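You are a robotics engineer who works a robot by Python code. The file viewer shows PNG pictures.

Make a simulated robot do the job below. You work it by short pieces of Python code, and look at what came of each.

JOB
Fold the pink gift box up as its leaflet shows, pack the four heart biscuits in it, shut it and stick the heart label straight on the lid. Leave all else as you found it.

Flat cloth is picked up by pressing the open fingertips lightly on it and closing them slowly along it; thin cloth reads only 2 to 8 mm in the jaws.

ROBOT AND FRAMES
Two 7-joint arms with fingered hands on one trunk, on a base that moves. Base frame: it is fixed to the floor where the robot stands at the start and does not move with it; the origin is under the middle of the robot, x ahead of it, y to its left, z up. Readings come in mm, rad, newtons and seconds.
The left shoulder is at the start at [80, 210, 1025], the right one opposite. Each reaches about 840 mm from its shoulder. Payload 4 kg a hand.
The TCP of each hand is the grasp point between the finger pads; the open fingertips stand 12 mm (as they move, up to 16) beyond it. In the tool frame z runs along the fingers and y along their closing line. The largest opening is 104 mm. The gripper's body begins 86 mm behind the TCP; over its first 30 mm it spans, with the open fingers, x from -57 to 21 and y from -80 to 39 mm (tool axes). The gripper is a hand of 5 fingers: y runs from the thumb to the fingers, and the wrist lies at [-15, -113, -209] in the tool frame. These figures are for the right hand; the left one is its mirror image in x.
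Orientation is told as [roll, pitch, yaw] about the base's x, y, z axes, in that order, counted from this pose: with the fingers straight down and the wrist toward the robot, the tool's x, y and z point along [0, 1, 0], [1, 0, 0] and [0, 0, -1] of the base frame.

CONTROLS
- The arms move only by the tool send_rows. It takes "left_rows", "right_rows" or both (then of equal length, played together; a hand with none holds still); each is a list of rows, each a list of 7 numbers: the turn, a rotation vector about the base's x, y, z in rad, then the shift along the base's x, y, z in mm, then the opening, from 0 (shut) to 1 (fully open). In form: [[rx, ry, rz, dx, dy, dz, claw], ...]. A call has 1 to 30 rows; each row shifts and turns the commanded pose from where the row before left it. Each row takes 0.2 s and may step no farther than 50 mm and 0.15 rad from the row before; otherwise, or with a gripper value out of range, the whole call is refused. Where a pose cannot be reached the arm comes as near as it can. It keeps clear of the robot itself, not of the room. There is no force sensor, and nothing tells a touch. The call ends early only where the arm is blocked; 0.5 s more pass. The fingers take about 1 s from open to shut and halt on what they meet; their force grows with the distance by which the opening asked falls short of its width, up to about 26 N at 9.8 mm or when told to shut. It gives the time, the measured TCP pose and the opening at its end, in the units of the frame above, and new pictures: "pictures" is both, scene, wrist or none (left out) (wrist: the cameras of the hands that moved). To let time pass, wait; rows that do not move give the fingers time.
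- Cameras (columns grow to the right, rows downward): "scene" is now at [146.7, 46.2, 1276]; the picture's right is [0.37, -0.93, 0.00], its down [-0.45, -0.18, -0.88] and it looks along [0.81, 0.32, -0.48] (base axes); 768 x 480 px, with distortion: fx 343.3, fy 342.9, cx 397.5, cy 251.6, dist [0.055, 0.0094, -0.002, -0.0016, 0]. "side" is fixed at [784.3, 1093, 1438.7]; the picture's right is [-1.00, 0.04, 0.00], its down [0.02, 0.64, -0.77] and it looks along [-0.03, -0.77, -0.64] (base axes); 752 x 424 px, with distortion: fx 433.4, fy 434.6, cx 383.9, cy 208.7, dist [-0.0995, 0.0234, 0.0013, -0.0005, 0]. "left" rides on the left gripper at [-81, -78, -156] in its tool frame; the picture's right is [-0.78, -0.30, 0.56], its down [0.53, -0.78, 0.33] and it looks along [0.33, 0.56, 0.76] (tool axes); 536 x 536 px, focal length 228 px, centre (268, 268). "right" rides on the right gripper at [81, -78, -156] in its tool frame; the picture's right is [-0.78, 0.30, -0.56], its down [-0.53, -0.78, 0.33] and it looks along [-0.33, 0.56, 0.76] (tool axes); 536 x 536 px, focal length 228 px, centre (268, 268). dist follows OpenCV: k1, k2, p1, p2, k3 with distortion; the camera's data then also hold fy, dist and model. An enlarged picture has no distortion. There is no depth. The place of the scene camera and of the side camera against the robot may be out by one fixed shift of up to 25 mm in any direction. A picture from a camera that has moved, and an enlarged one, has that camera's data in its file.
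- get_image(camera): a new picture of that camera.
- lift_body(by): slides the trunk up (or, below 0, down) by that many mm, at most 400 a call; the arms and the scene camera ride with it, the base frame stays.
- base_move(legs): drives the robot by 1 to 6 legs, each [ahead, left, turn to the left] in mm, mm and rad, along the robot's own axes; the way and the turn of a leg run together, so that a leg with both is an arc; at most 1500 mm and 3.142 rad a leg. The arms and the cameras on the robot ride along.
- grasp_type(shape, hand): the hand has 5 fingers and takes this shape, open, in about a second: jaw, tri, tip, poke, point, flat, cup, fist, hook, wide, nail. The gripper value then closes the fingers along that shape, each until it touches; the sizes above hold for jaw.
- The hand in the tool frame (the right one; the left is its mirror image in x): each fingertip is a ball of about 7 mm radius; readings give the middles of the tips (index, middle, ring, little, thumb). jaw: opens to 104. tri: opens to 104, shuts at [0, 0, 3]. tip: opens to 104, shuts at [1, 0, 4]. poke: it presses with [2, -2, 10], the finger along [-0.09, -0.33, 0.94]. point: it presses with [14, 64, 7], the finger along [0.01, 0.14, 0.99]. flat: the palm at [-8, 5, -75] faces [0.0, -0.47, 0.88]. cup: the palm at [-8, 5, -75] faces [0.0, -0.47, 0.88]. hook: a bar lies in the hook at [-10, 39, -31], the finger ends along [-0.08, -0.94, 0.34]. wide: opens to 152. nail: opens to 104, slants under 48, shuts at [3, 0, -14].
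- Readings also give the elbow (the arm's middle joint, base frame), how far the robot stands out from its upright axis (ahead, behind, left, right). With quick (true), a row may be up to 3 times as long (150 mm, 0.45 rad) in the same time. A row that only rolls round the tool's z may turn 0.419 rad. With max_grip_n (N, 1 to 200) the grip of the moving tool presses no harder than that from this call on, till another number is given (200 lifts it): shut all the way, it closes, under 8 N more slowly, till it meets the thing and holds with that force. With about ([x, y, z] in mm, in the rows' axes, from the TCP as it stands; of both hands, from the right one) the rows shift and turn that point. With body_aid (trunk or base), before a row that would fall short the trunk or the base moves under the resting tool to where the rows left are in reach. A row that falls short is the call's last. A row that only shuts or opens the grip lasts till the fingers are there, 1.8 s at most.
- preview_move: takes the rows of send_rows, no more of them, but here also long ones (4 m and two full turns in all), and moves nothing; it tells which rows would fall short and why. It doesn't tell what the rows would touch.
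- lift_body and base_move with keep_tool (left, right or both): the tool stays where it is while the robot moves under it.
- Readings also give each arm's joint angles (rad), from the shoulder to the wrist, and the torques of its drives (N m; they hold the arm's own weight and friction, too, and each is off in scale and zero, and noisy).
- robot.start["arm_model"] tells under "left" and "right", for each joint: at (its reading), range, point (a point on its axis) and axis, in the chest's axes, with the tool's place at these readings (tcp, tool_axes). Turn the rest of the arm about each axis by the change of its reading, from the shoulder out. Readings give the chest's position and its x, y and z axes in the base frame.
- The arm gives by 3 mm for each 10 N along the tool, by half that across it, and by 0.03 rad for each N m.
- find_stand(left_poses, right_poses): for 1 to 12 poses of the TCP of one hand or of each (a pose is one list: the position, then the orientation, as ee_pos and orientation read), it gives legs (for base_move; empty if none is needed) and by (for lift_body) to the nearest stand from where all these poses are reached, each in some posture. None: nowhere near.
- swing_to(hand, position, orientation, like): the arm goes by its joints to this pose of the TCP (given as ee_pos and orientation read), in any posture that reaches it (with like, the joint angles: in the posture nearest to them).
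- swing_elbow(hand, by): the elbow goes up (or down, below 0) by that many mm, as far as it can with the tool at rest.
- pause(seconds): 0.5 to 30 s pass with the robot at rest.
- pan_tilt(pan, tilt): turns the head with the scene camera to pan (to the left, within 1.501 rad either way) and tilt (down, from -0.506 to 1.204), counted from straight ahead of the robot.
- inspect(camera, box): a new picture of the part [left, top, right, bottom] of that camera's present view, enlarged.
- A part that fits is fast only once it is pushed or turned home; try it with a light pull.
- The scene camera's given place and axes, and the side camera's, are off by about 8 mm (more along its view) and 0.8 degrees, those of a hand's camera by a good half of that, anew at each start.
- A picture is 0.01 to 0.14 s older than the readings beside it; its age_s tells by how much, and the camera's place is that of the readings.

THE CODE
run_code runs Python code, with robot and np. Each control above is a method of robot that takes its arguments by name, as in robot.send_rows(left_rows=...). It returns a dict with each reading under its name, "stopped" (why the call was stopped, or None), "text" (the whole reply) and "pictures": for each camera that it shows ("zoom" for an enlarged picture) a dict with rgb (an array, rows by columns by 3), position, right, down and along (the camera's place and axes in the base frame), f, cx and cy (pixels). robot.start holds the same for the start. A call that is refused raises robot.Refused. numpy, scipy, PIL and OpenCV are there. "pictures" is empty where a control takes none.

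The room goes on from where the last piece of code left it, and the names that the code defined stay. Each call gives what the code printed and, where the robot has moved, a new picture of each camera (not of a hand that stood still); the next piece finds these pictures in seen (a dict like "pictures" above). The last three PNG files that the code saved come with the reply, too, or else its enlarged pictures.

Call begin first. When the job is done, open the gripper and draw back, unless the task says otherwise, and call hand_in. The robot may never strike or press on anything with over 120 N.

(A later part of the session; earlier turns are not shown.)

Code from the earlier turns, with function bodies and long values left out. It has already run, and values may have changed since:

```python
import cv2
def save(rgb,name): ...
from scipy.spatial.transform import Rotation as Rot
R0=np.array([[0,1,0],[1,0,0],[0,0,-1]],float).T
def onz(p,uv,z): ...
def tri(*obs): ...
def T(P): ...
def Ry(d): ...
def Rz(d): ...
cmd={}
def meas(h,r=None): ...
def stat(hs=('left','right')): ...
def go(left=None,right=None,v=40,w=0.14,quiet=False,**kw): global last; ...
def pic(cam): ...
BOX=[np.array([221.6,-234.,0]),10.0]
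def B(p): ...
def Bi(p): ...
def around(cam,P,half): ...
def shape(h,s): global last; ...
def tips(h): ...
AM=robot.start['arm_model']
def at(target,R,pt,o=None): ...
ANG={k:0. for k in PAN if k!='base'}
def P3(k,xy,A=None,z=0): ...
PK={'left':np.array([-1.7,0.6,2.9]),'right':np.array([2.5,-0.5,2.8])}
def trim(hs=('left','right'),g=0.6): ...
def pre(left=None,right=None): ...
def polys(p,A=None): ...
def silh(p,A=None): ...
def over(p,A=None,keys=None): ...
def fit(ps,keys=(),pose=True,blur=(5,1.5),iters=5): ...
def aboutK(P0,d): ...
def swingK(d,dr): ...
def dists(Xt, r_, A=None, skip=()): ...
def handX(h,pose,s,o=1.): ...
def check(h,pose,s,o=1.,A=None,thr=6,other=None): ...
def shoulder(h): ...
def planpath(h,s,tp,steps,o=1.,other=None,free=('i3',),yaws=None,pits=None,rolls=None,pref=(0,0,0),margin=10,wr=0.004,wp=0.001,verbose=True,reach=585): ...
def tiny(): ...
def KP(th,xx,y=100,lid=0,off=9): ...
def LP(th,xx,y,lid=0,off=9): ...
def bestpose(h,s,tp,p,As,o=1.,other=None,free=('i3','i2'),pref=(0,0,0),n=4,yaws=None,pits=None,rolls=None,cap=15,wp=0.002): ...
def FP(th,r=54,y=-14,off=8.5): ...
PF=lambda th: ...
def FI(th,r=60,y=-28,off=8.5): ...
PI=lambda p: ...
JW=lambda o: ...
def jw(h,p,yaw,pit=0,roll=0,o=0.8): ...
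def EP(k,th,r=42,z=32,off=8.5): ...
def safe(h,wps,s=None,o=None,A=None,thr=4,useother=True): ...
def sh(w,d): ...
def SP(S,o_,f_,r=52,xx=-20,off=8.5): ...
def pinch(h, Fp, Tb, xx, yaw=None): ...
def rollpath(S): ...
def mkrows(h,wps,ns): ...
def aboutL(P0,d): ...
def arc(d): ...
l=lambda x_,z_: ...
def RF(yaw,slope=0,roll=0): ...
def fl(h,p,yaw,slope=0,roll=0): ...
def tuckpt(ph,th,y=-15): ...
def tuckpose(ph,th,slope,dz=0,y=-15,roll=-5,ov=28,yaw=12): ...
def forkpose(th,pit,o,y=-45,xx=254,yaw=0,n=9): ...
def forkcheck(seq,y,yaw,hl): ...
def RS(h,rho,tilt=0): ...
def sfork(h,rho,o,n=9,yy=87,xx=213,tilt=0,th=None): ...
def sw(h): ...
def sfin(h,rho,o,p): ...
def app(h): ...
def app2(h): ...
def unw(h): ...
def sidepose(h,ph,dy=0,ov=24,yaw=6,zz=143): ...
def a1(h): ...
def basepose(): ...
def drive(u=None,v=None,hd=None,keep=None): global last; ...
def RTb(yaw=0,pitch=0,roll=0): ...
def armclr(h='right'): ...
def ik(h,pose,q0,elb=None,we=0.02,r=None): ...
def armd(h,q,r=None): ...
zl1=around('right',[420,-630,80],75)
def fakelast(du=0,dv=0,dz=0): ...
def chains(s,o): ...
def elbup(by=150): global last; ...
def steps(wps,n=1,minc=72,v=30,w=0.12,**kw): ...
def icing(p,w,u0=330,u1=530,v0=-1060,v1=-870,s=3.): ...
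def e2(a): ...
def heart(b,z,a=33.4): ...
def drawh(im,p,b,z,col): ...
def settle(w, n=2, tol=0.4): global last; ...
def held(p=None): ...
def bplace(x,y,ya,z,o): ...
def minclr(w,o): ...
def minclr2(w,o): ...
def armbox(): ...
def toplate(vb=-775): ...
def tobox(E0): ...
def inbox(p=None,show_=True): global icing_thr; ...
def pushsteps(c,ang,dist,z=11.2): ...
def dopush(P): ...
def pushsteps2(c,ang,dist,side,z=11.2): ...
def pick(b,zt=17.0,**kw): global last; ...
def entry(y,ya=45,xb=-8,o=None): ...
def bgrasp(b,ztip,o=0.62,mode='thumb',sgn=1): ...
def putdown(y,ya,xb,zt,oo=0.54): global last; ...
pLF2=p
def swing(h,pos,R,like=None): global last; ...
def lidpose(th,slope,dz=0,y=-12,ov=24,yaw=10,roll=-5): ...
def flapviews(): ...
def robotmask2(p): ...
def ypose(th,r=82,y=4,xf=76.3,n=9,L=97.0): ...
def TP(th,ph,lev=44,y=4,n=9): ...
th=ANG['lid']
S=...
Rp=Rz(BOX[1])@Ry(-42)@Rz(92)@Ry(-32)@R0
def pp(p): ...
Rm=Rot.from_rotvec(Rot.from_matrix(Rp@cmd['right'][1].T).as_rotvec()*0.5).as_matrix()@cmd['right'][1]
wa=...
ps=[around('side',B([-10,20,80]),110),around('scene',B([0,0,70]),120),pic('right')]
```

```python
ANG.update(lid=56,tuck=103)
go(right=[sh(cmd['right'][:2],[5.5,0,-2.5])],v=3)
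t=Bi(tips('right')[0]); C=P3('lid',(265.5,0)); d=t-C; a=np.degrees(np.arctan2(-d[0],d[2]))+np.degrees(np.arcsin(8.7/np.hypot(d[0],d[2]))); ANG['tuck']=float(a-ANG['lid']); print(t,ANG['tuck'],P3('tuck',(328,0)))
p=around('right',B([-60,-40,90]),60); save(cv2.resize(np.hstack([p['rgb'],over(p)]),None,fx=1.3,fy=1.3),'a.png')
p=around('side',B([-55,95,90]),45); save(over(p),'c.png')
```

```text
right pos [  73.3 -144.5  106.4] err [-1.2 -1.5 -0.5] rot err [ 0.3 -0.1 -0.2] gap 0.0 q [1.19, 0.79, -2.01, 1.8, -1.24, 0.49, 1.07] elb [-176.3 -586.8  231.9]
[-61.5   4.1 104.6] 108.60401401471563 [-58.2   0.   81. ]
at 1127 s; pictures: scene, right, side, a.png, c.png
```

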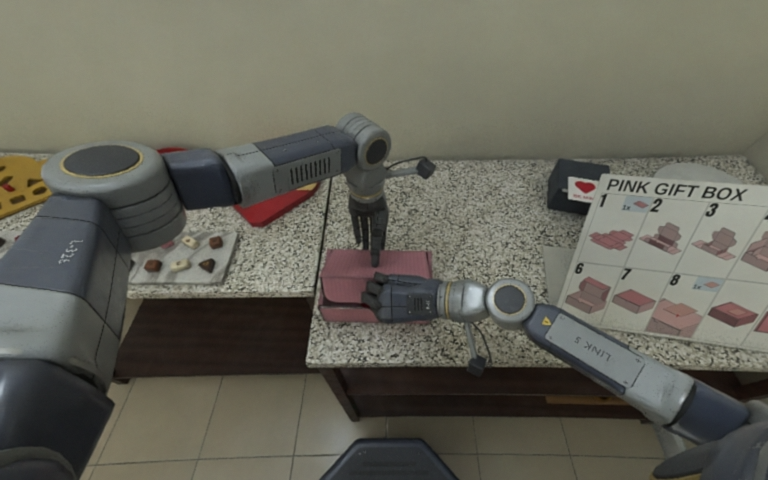

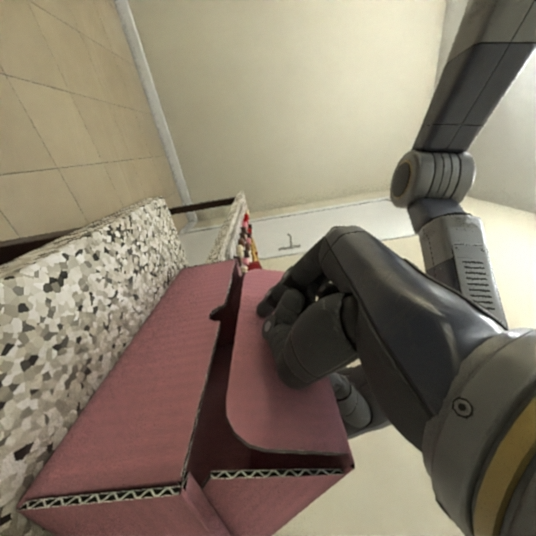

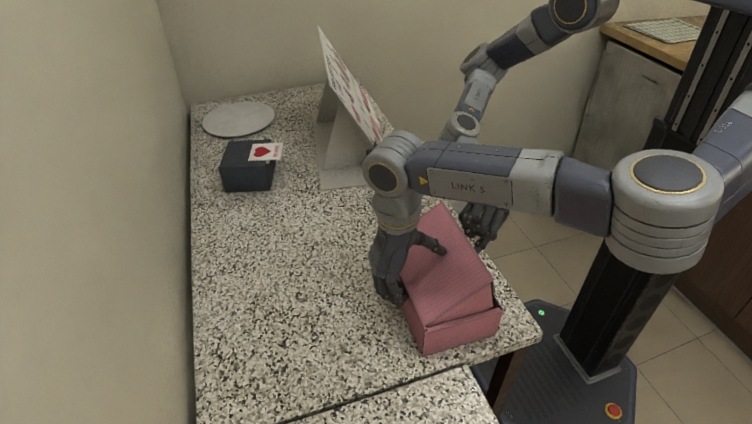

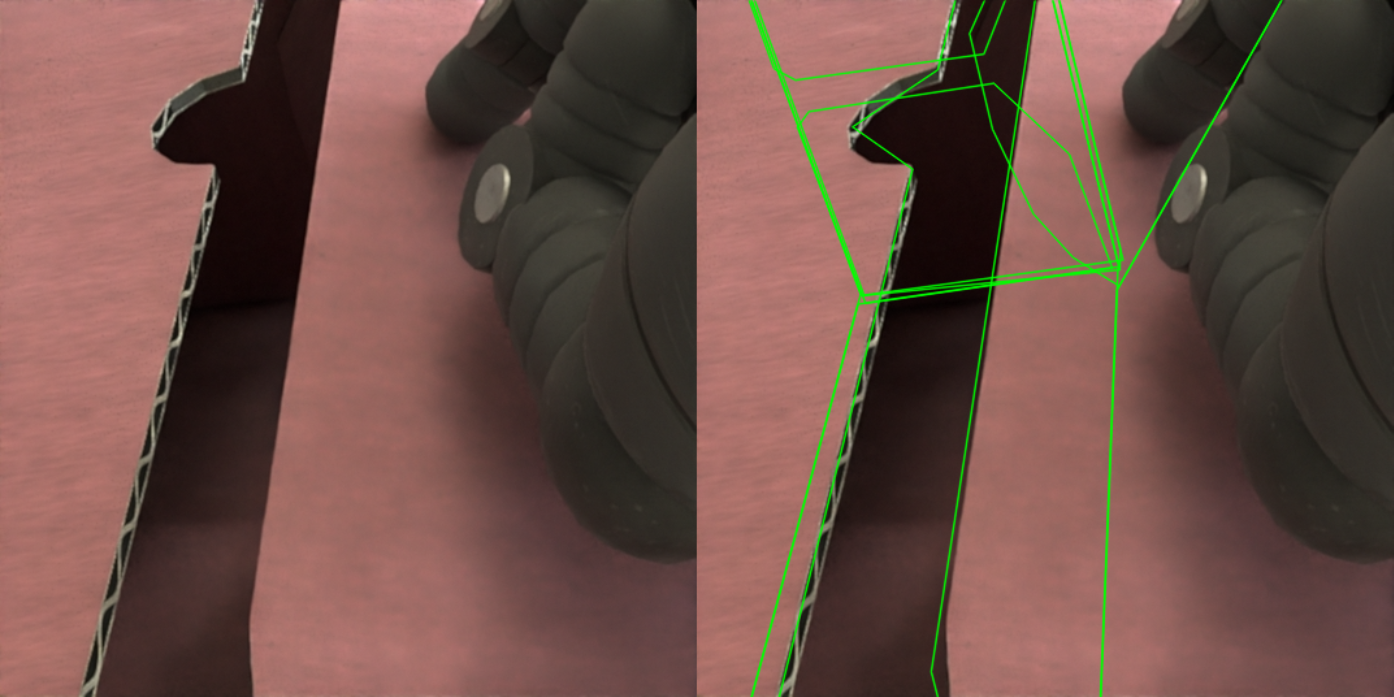

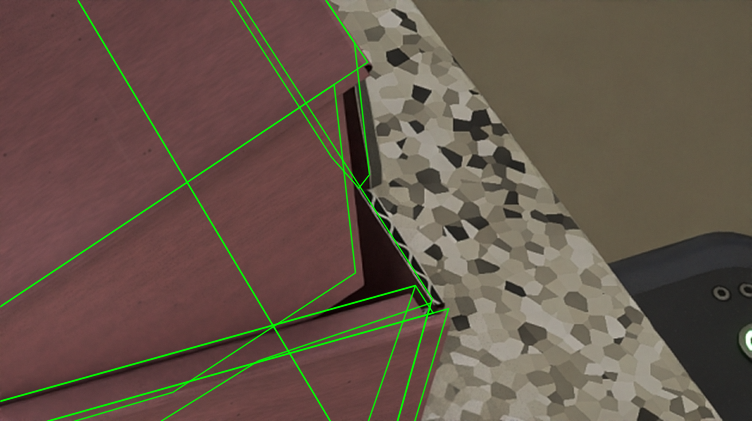

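```python
def abouthinge(p,deg):
    h_=np.array([66.3,p[1],70.]); return h_+Ry(-deg)@(p-h_)
t0=Bi(cmd['right'][0]+cmd['right'][1]@PK['right']); print(t0,abouthinge(t0,9))
L=[ypose(56+d) for d in (3,6,9.3)]; Rr=[pp(abouthinge(t0,d)) for d in (3,6,9.3)]
go(left=L,right=Rr,v=3,w=0.03); print(Bi(tips('right')[0]),np.array([Bi(t) for t in tips('left')[[0,1,4]]]))
ANG.update(lid=65); p=pic('right'); save(cv2.resize(p['rgb'][230:536,0:400],None,fx=2.5,fy=2.5,interpolation=cv2.INTER_CUBIC),'a.png')
p=around('side',B([-55,95,80]),45); save(over(p),'c.png'); save(around('scene',B([-30,30,70]),100)['rgb'],'b.png')
```

```text
[-59.4   3.  103.2] [-63.    3.   83.1]
left pos [ 172.7 -143.7   86.8] err [ 1.7 -1.1 -0.8] rot err [0.  0.2 0.3] gap 78.7 q [0.2, 1.4, -1.74, 1.15, 1.42, -1.31, 0.97] elb [ 42.4 125.4 389.3]
right pos [  70.3 -143.5   85.7] err [-0.5 -0.5 -0.4] rot err [ 0.3 -0.1 -0.3] gap 0.0 q [1.23, 0.74, -2.04, 1.76, -1.22, 0.51, 0.98] elb [-184.6 -578.8  222.2]
[-63.8   0.4  81.2] [[ 75.1  -2.9  58.3]
 [ 75.8  14.1  58.4]
 [ -0.9   2.9 109.3]]
at 1130 s; pictures: scene, right, left, side, a.png, c.png, b.png
```

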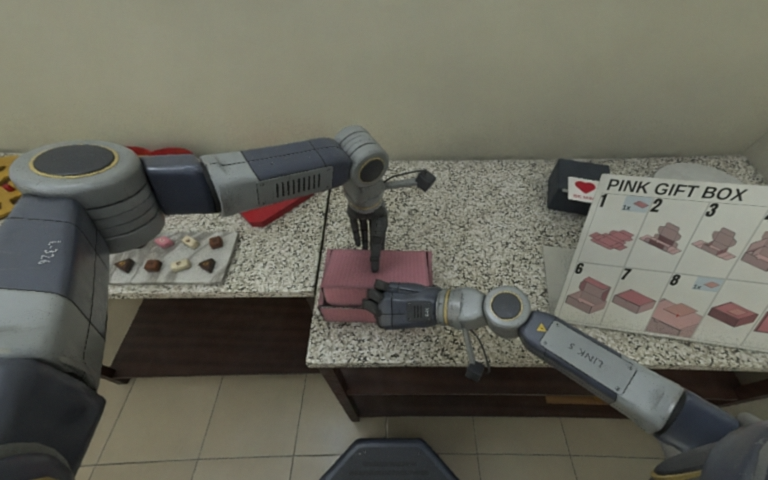

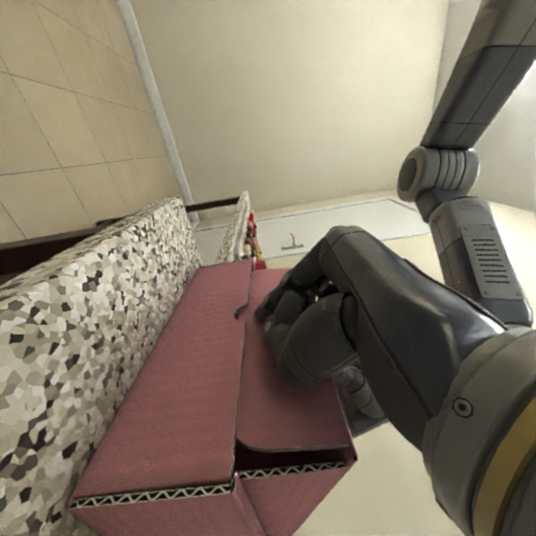

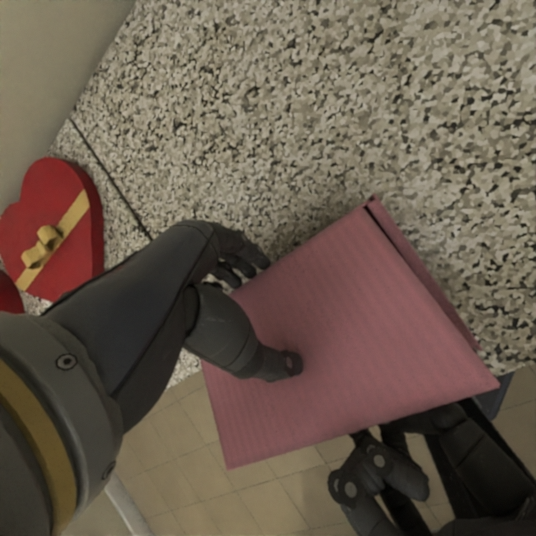

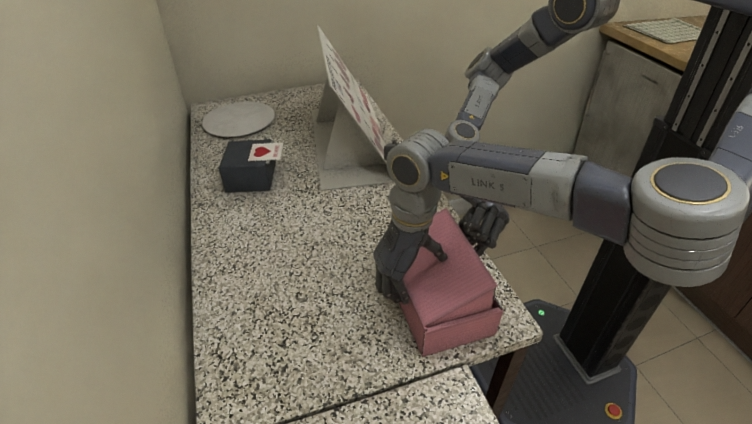

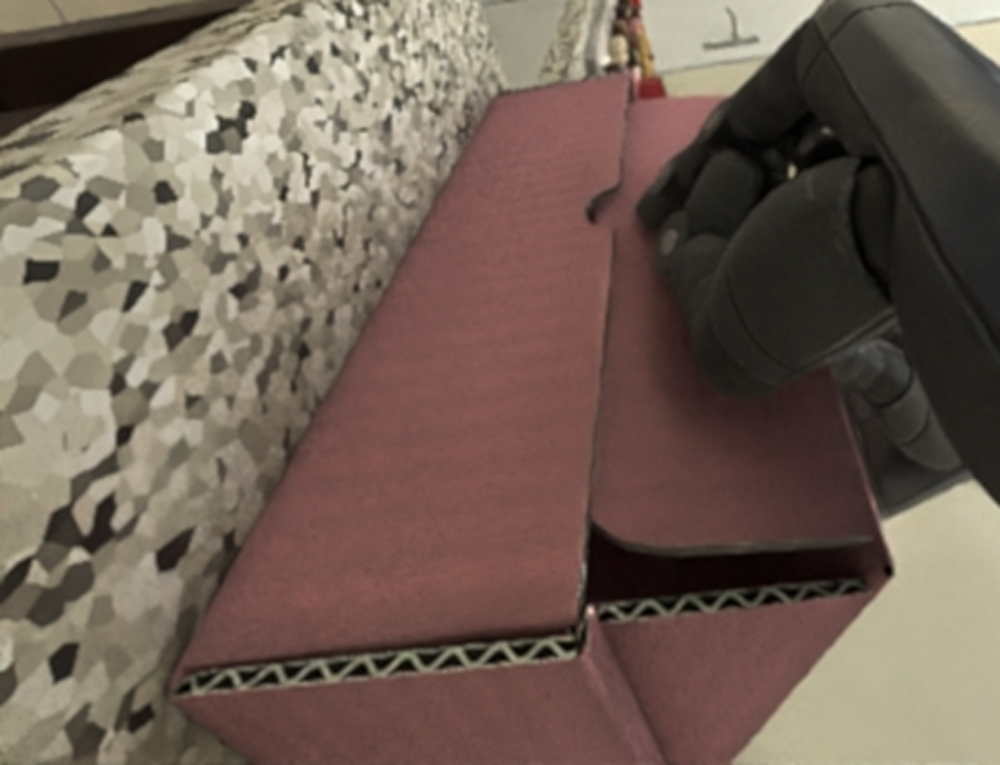

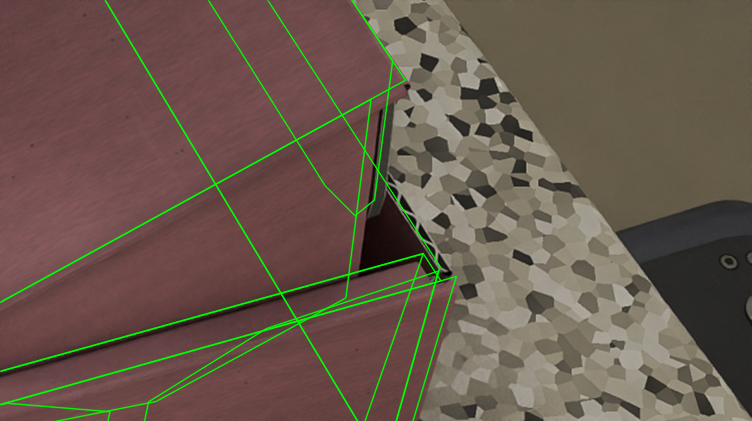

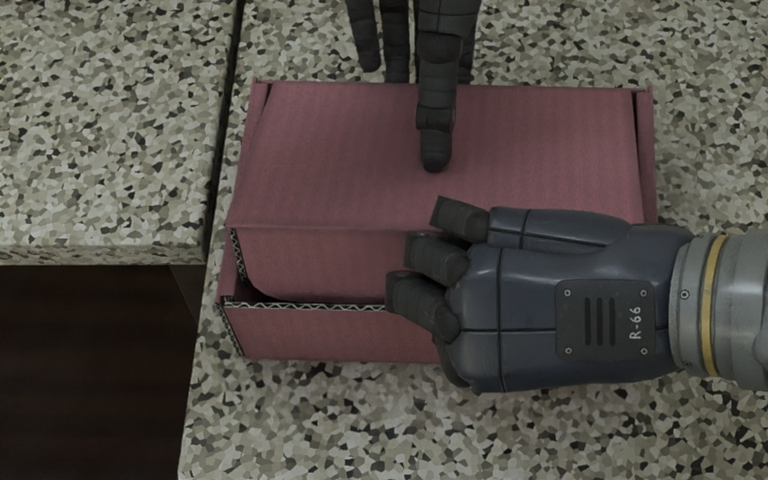

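```python
go(right=[sh(cmd['right'][:2],[-14,0,4])],v=5,quiet=True)
go(right=[sh(cmd['right'][:2],[-28,0,8])],v=15,quiet=True)
go(left=[ypose(t,xf=77) for t in (70,75,80,86)],v=4,w=0.04); print(np.array([Bi(t) for t in tips('left')[[0,1,4]]]))
ANG.update(lid=86,tuck=93); p=pic('right'); save(cv2.resize(p['rgb'][200:536,0:460],None,fx=2.2,fy=2.2,interpolation=cv2.INTER_CUBIC),'a.png')
p=around('side',B([-20,60,60]),75); save(p['rgb'],'c.png'); save(around('scene',B([-30,0,70]),100)['rgb'],'b.png')
```

```text
left pos [ 165.9 -143.    71.3] err [ 0.3 -0.5  0. ] rot err [ 0.2  0.1 -0.1] gap 82.7 q [0.28, 1.41, -1.87, 1.43, 1.12, -1.15, 1.29] elb [ 32.9 145.7 398.8]
[[ 76.6  -2.2  52.3]
 [ 76.6  14.1  52.8]
 [-14.9   3.8  83.7]]
at 1134 s; pictures: scene, right, left, side, a.png, c.png, b.png
```

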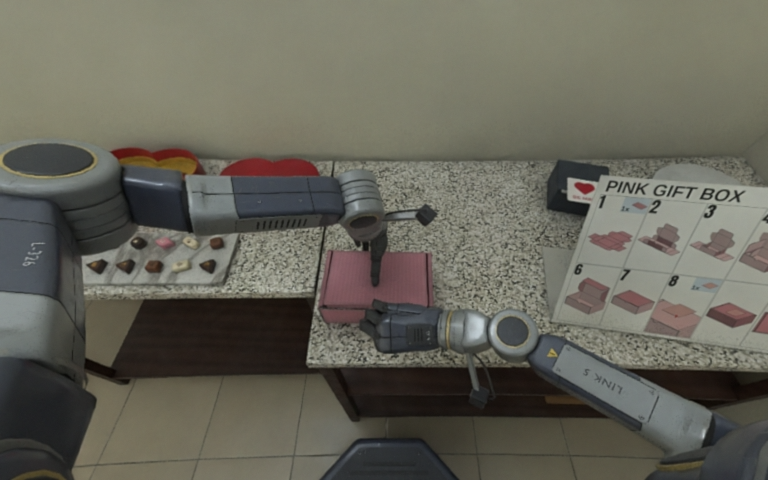

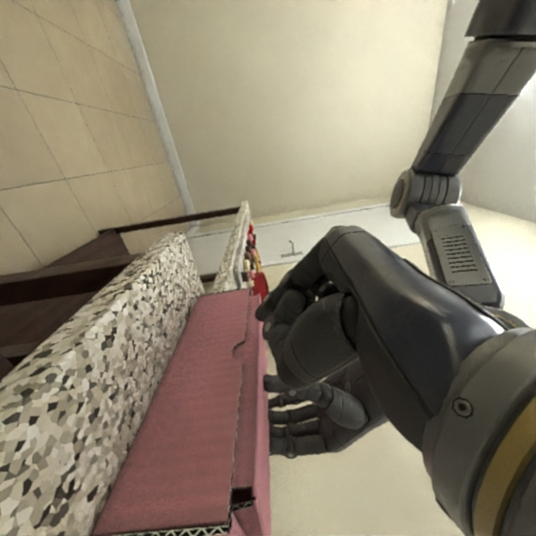

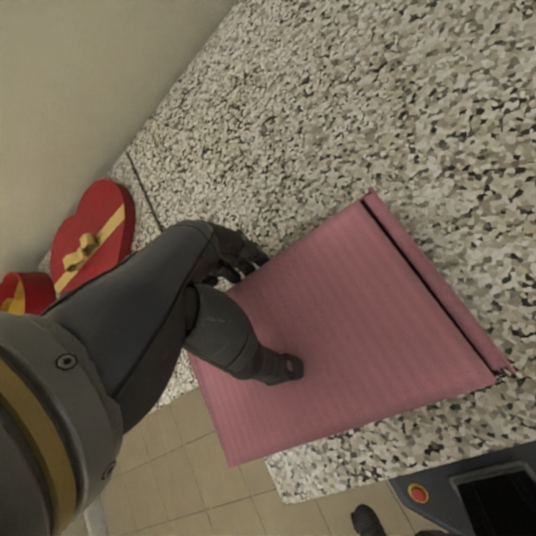

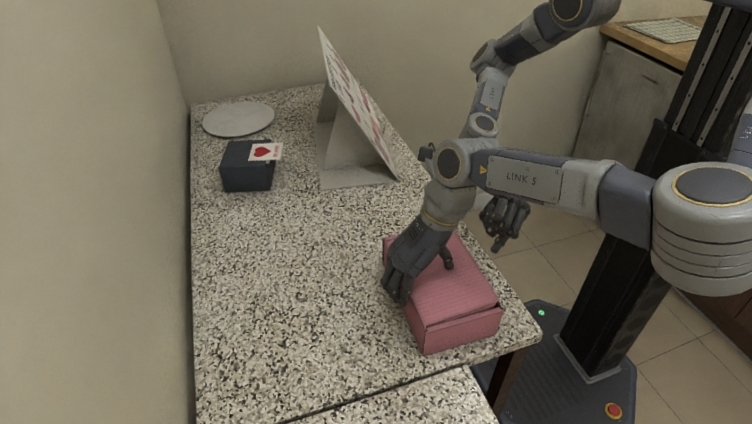

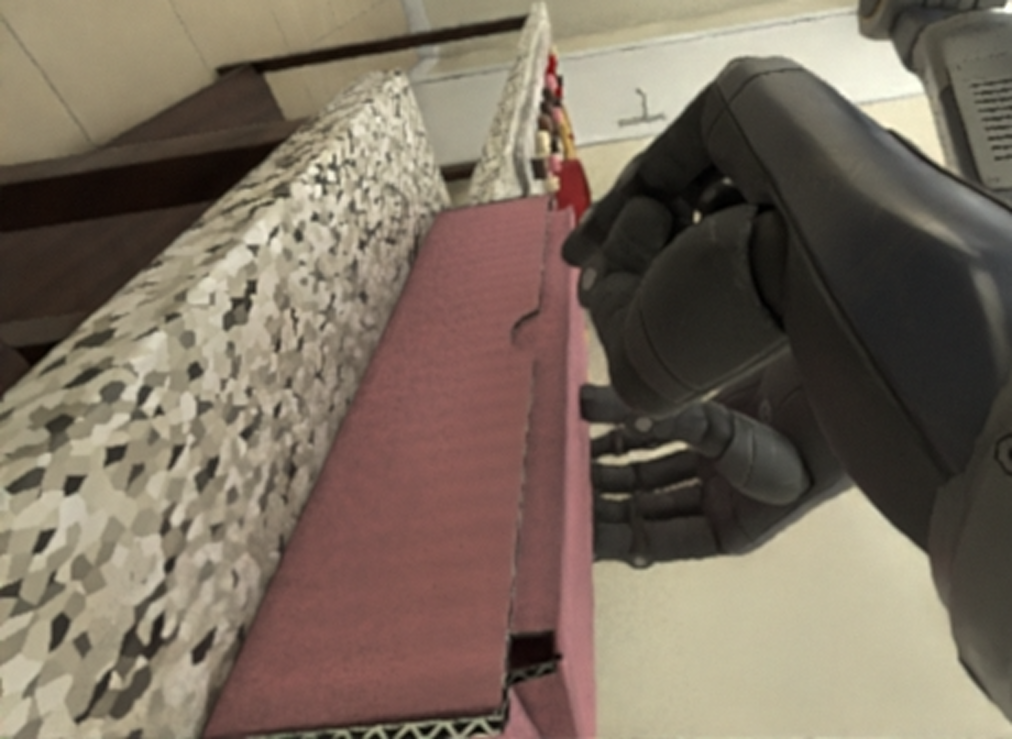

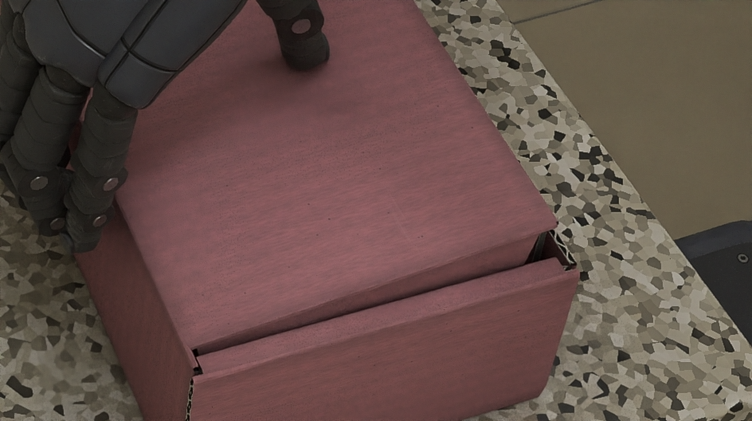

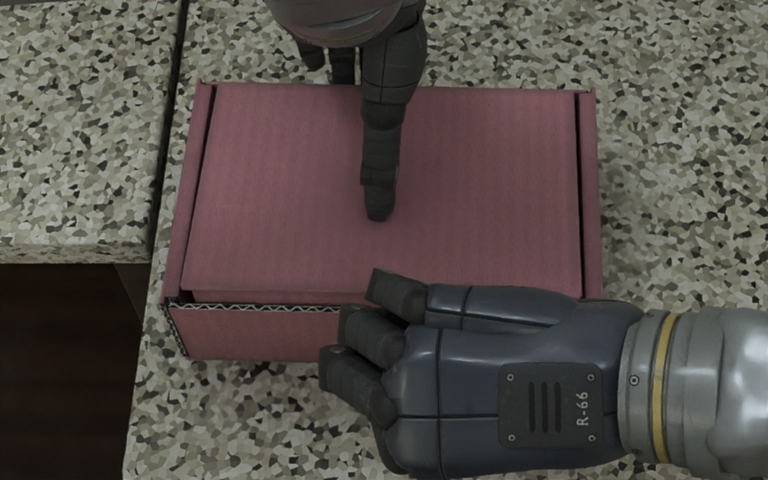

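```python
go(left=[ypose(89,xf=77),ypose(91.3,xf=77)],v=2,w=0.03); print(np.array([Bi(t) for t in tips('left')[[0,1,4]]]))
pa=around('side',B([-20,60,60]),75); pr1=pic('right')
last=robot.pause(seconds=30)
go(left=[sh(cmd['left'][:2],[4,0,16])],v=4,quiet=True); last=robot.pause(seconds=2)
pb=around('side',B([-20,60,60]),75); pr2=pic('right')
save(np.vstack([pa['rgb'],pb['rgb']]),'a.png'); save(cv2.resize(np.hstack([pr1['rgb'][260:536,130:330],pr2['rgb'][260:536,130:330]]),None,fx=3,fy=3,interpolation=cv2.INTER_CUBIC),'b.png')
```

```text
left pos [ 165.6 -142.9   65.5] err [ 0.5 -0.4  0.3] rot err [ 0.3  0.3 -0.1] gap 85.7 q [0.28, 1.4, -1.88, 1.45, 1.06, -1.13, 1.33] elb [ 31.6 149.7 391.3]
[[ 76.7  -2.   47.8]
 [ 76.8  14.3  48.3]
 [-16.7   4.1  76.4]]
at 1169 s; pictures: scene, left, side, a.png, b.png
```

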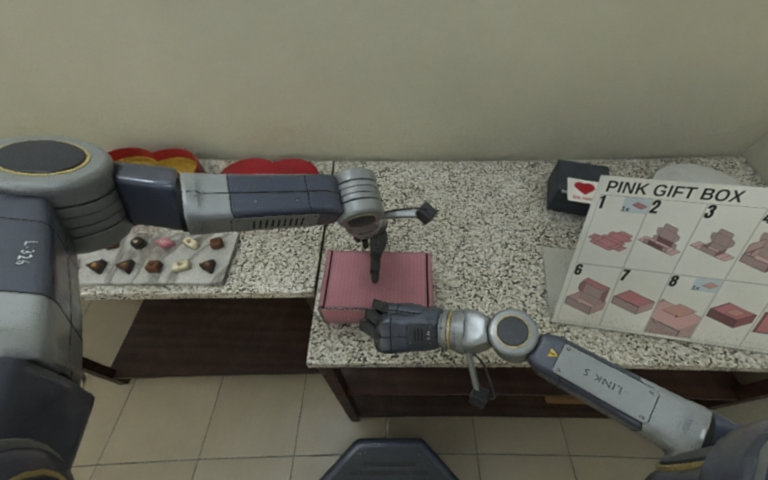

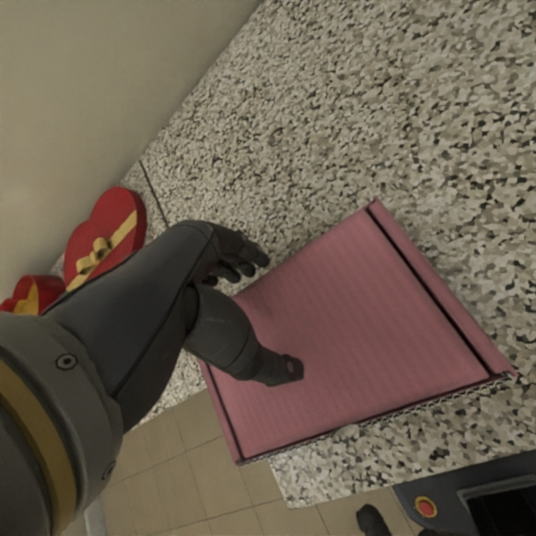

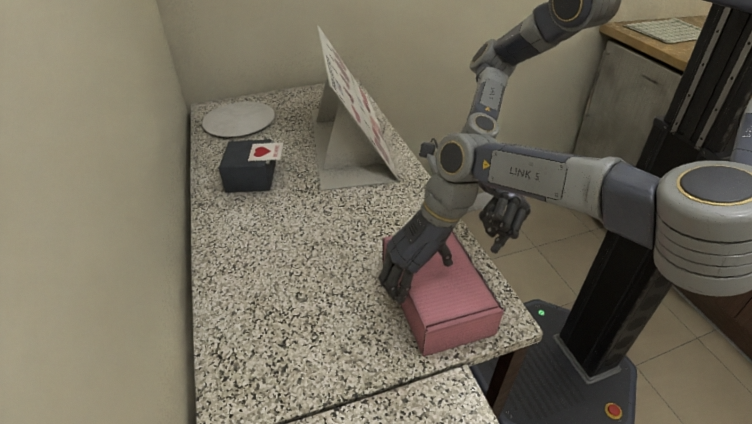

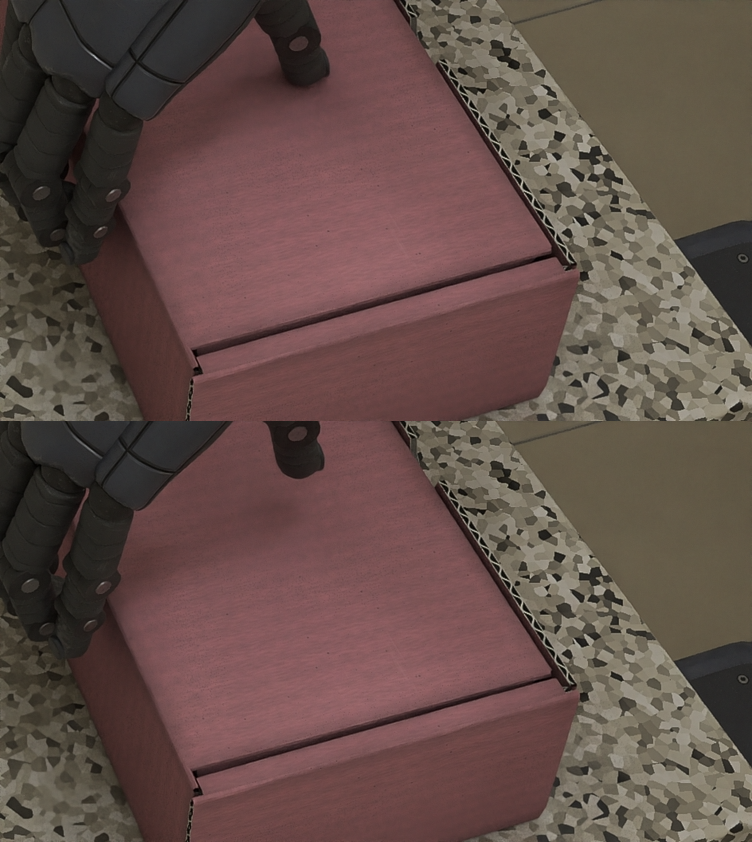

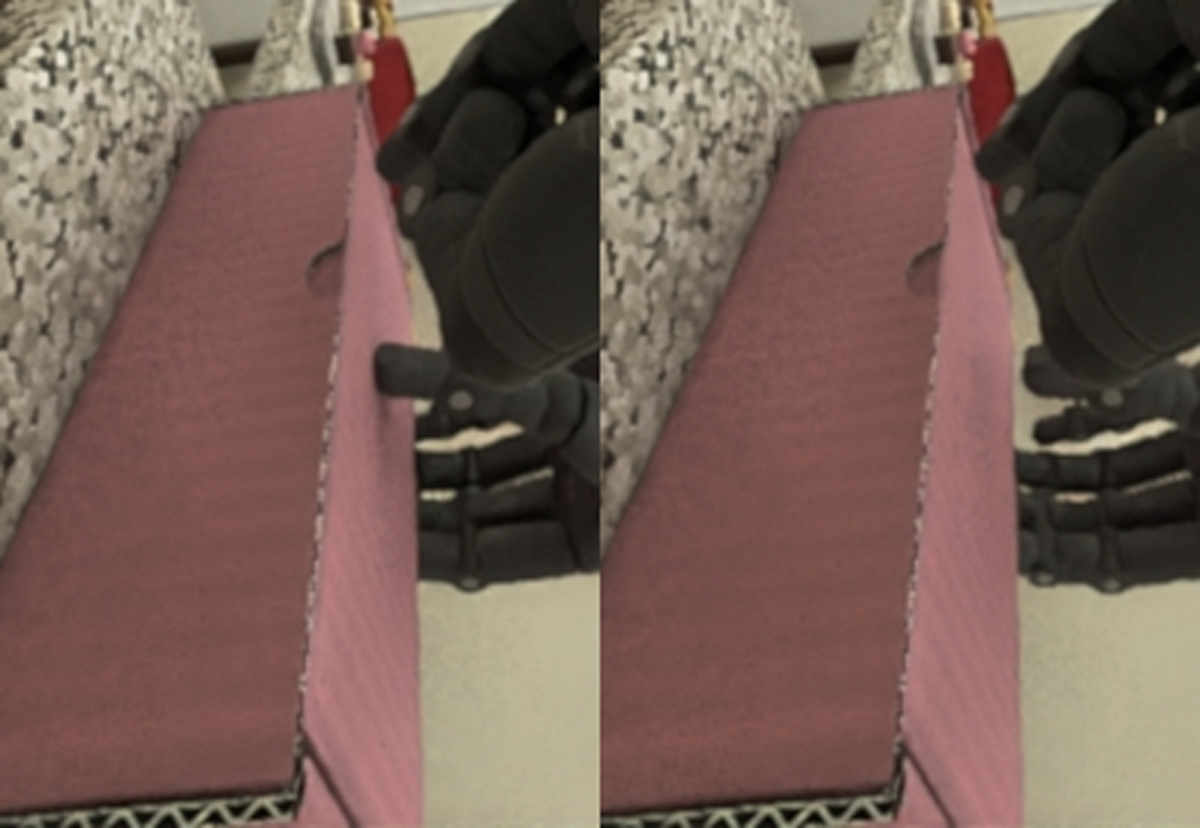

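```python
ANG.update(lid=91.2,tuck=89,fL=89,fR=89)
go(left=[sh(cmd['left'][:2],[8,0,70])],quiet=True)
wr=[(np.array([10,-230,130.]),Rz(BOX[1])@Ry(-25)@Rz(80)@Ry(-20)@R0),(np.array([70,-330,190.]),RTb(50,-20))]
safe('right',wr); go(right=wr,quiet=True)
wl=[(np.array([200,-60,240.]),RTb(-35,-10),0.8)]; pre(left=wl); go(left=wl)
ps=[around('side',B([0,0,50]),130),around('scene',B([0,0,60]),120)]; fit(ps,('lid',)); save(ps[1]['rgb'],'a.png')
zd=around('side',[420,-630,70],50); save(zd['rgb'],'b.png')
zc=around('scene',[420,-630,70],70); save(zc['rgb'],'c.png')
```

```text
safe right []
['every row is in reach']
left pos [201.1 -59.8 238.7] err [ 1.1  0.2 -1.3] rot err [ 0.1 -0.2  0.3] gap 82.4 q [0.89, 1.62, -1.66, 1.84, 1.22, -0.71, 0.52] elb [-75.6 287.3 455.1]
BOX [ 133.3 -145.7] -1.07 {'lid': 89.8} cost 351
at 1173 s; pictures: scene, right, left, side, a.png, b.png, c.png
```

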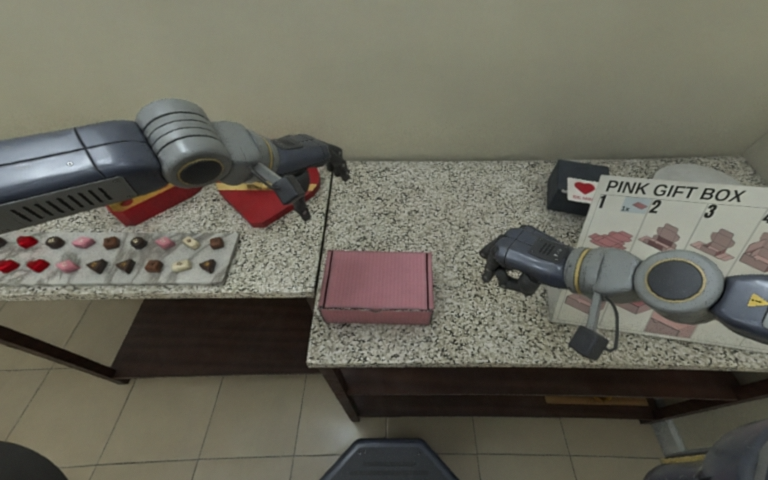

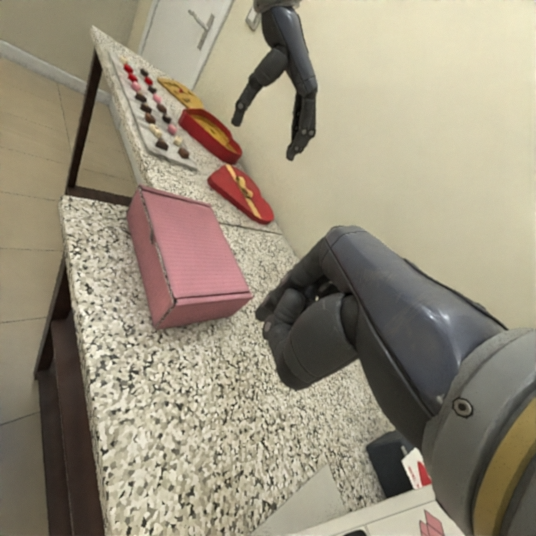

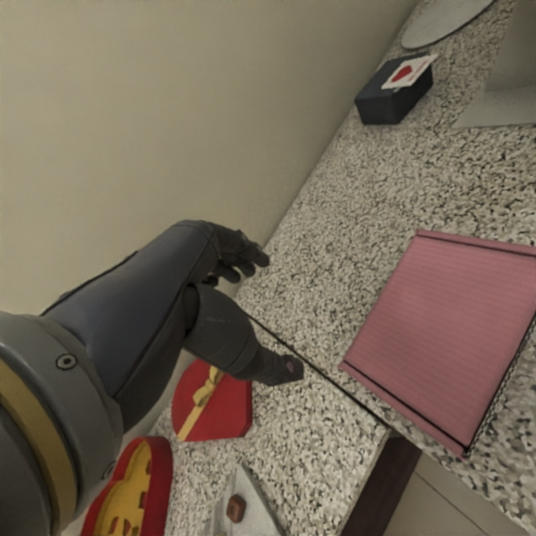

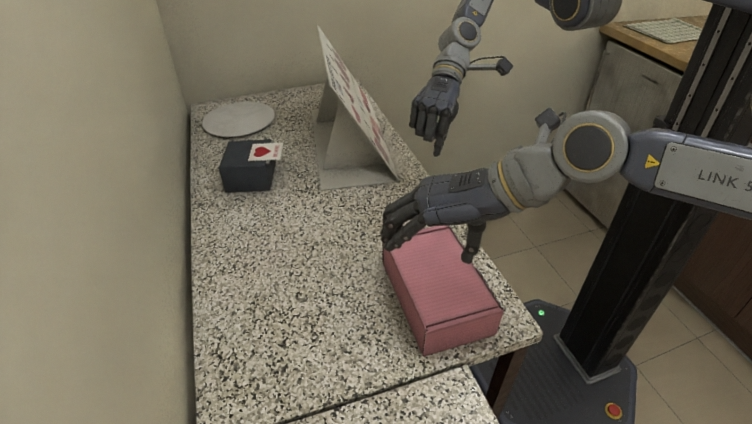

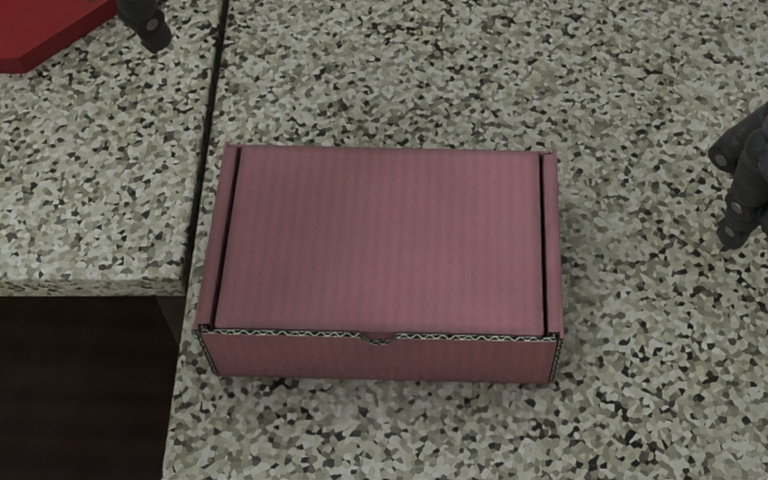

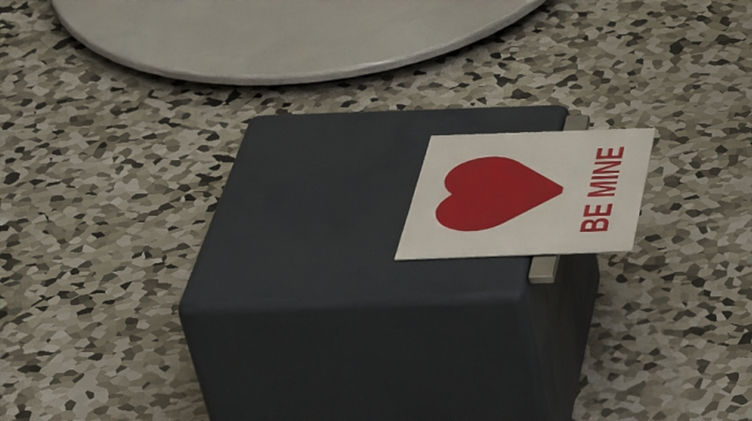

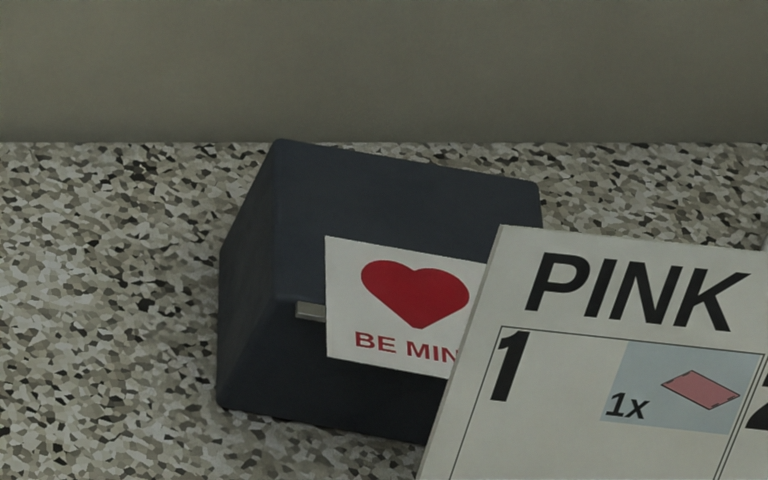

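```python
def tr(*o):
    X,e=tri(*o); return np.round(T(X),1),e
bl=tr((zd,(395,260)),(zc,(325,236)),(zl1,(177,264))); fl_=tr((zd,(632,250)),(zc,(327,357)),(zl1,(17,499))); br=tr((zd,(431,135)),(zl1,(351,346)))
print(bl,fl_,br); zL=(bl[0][2]+fl_[0][2]+br[0][2])/3
cs=[T(onz(zd,uv,zL+800.8)) for uv in [(395,260),(431,135),(656,128),(632,250)]]; print(cs,[round(np.linalg.norm(cs[i]-cs[(i+1)%4]),1) for i in range(4)])
print('lip',tr((zd,(553,280)),(zc,(296,316)),(zl1,(40,400))),'block FL',tr((zd,(524,300)),(zc,(277,297)),(zl1,(33,362))),'block BL',tr((zd,(182,308)),(zc,(280,141)),(zl1,(231,103))))
Hm=cv2.getPerspectiveTransform(np.float32([(252,194),(552,227),(497,391),(205,357)]),np.float32([(0,0),(220,0),(220,137),(0,137)]))
print(cv2.perspectiveTransform(np.float32([[(366,244),(470,256),(441,348),(337,336),(264,198),(538,229),(487,386),(221,355)]]),Hm))
a=cv2.warpPerspective(pLF2['rgb'],np.array([[4,0,60],[0,4,60],[0,0,1.]])@Hm,(1000,670)); save(a,'a.png')
```

```text
(array([ 418.6, -596.9,   74. ]), [0.6, 0.8, 0.7]) (array([ 345. , -578.3,   74. ]), [0.4, 0.7, 0.7]) (array([ 399.8, -671.4,   73.4]), [0.2, 0.2])
[array([ 418.7, -596.1,   73.8]), array([ 399.9, -670.8,   73.8]), array([ 326.1, -651.2,   73.8]), array([ 345. , -577.9,   73.8])] [np.float64(76.9), np.float64(76.4), np.float64(75.7), np.float64(75.9)]
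lip (array([ 371.5, -572.9,   71.5]), [0.4, 0.7, 0.6]) block FL (array([ 382. , -566.3,   71.3]), [1.4, 1.6, 0.6]) block BL (array([ 485.4, -594.1,   71.4]), [0.5, 0.8, 0.6])
[[[ 92.4  29.8]
  [169.   30.1]
  [169.6 107. ]
  [ 91.9 107. ]
  [  9.5   2.1]
  [210.7   2.8]
  [211.6 133.8]
  [ 11.4 133.8]]]
at 1173 s; pictures: a.png
```

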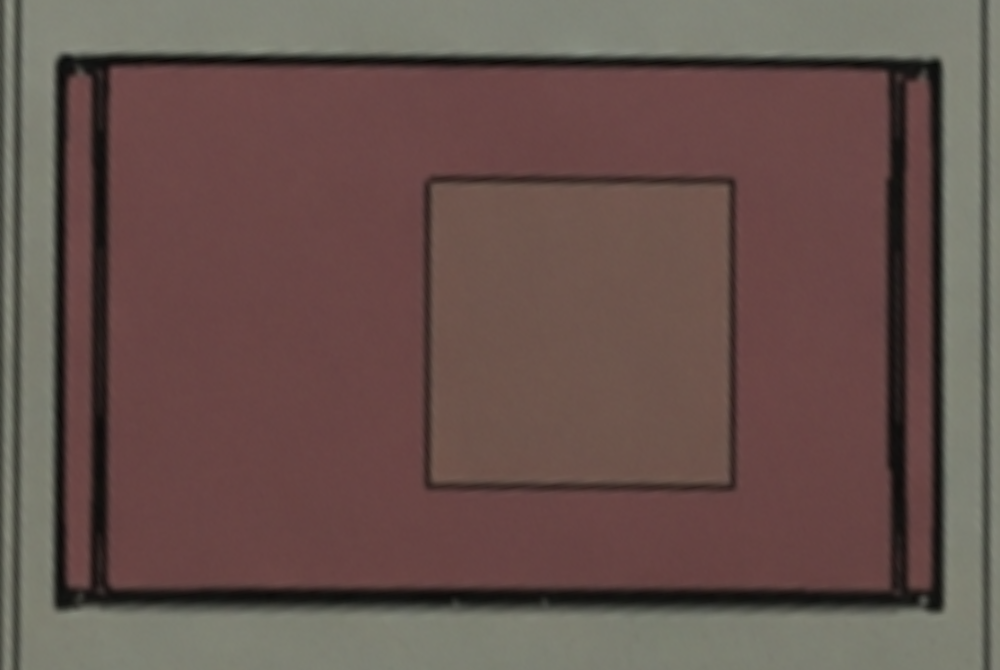

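```python
LC=np.mean(cs,axis=0); LA=np.degrees(np.arctan2(*((cs[0]+cs[1]-cs[2]-cs[3])[[1,0]]))); print(LC,LA)
wr=[(np.array([40,-370,330.]),RTb(15,-30),None)]; pre(right=wr); go(right=wr,quiet=True)
shape('left','tip')
for o in (0.3,0.15,0.0):
    go(left=[(cmd['left'][0],cmd['left'][1],o)],quiet=True); last=robot.pause(seconds=0.6); print(o,last['left_finger_gap'],last['left_fingertips'])
def RU(az,dip=0):
    z=e2(az)*np.cos(np.radians(dip))+np.array([0,0,-np.sin(np.radians(dip))]); y=-e2(az)*np.sin(np.radians(dip))+np.array([0,0,-np.cos(np.radians(dip))]); return np.c_[np.cross(y,z),y,z]
PIN=LC-27*e2(LA)
lo,hi=np.array(AM['left']['range']).T
for az in (-60,-70):
  for dv in (-250,-320):
    r=fakelast(0,dv,0); pose=at(PIN,RU(az),[-1,0,4])
    for q0 in ([0.3,1.2,-1.5,0.8,-1.2,-0.7,0.3],[0.3,1.2,-1.5,0.8,1.5,-0.7,-2.5],[0.3,1.2,-1.5,0.8,1.5,-0.7,2.8],[0.3,1.2,-1.5,0.8,-1.2,0.7,0.]):
        q,e=ik('left',pose,np.array(q0),r=r); print(az,dv,round(e,1),np.round(q,1),armd('left',q,r),check('left',pose,'tip',0.2,thr=40))
```

```text
[ 372.4 -624.    73.8] -14.36861448297525
["right hand would fall short: row 1 (row 1: the arm would meet the robot's body; short by 50.0 mm and 0.209 rad; the last pose is in reach with the trunk moved by -100.0 mm; with body_aid the robot looks for a place from which the rows are in reach)"]
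STOP None ["right hand out of reach, approached as far as the arm can: row 4 (row 4: the arm would meet the robot's body; short by 21.0 mm and 0.087 rad)"]
right pos [  48.2 -354.3  284.3] err [0. 0. 0.] rot err [0. 0. 0.] gap 0.0 q [1.44, 0.32, -0.92, 2.52, -2.14, 1.59, 2.9] elb [-243.3 -461.4  147. ]
Traceback (most recent call last):
  File "code177", line 2, in <module>
    wr=[(np.array([40,-370,330.]),RTb(15,-30),None)]; pre(right=wr); go(right=wr,quiet=True)
                                                                     ~~^^^^^^^^^^^^^^^^^^^^^
  File "code8", line 53, in go
    stat(H); raise RuntimeError('stopped')
             ^^^^^^^^^^^^^^^^^^^^^^^^^^^^^
RuntimeError: stopped
at 1177 s; pictures: scene, right, side
```

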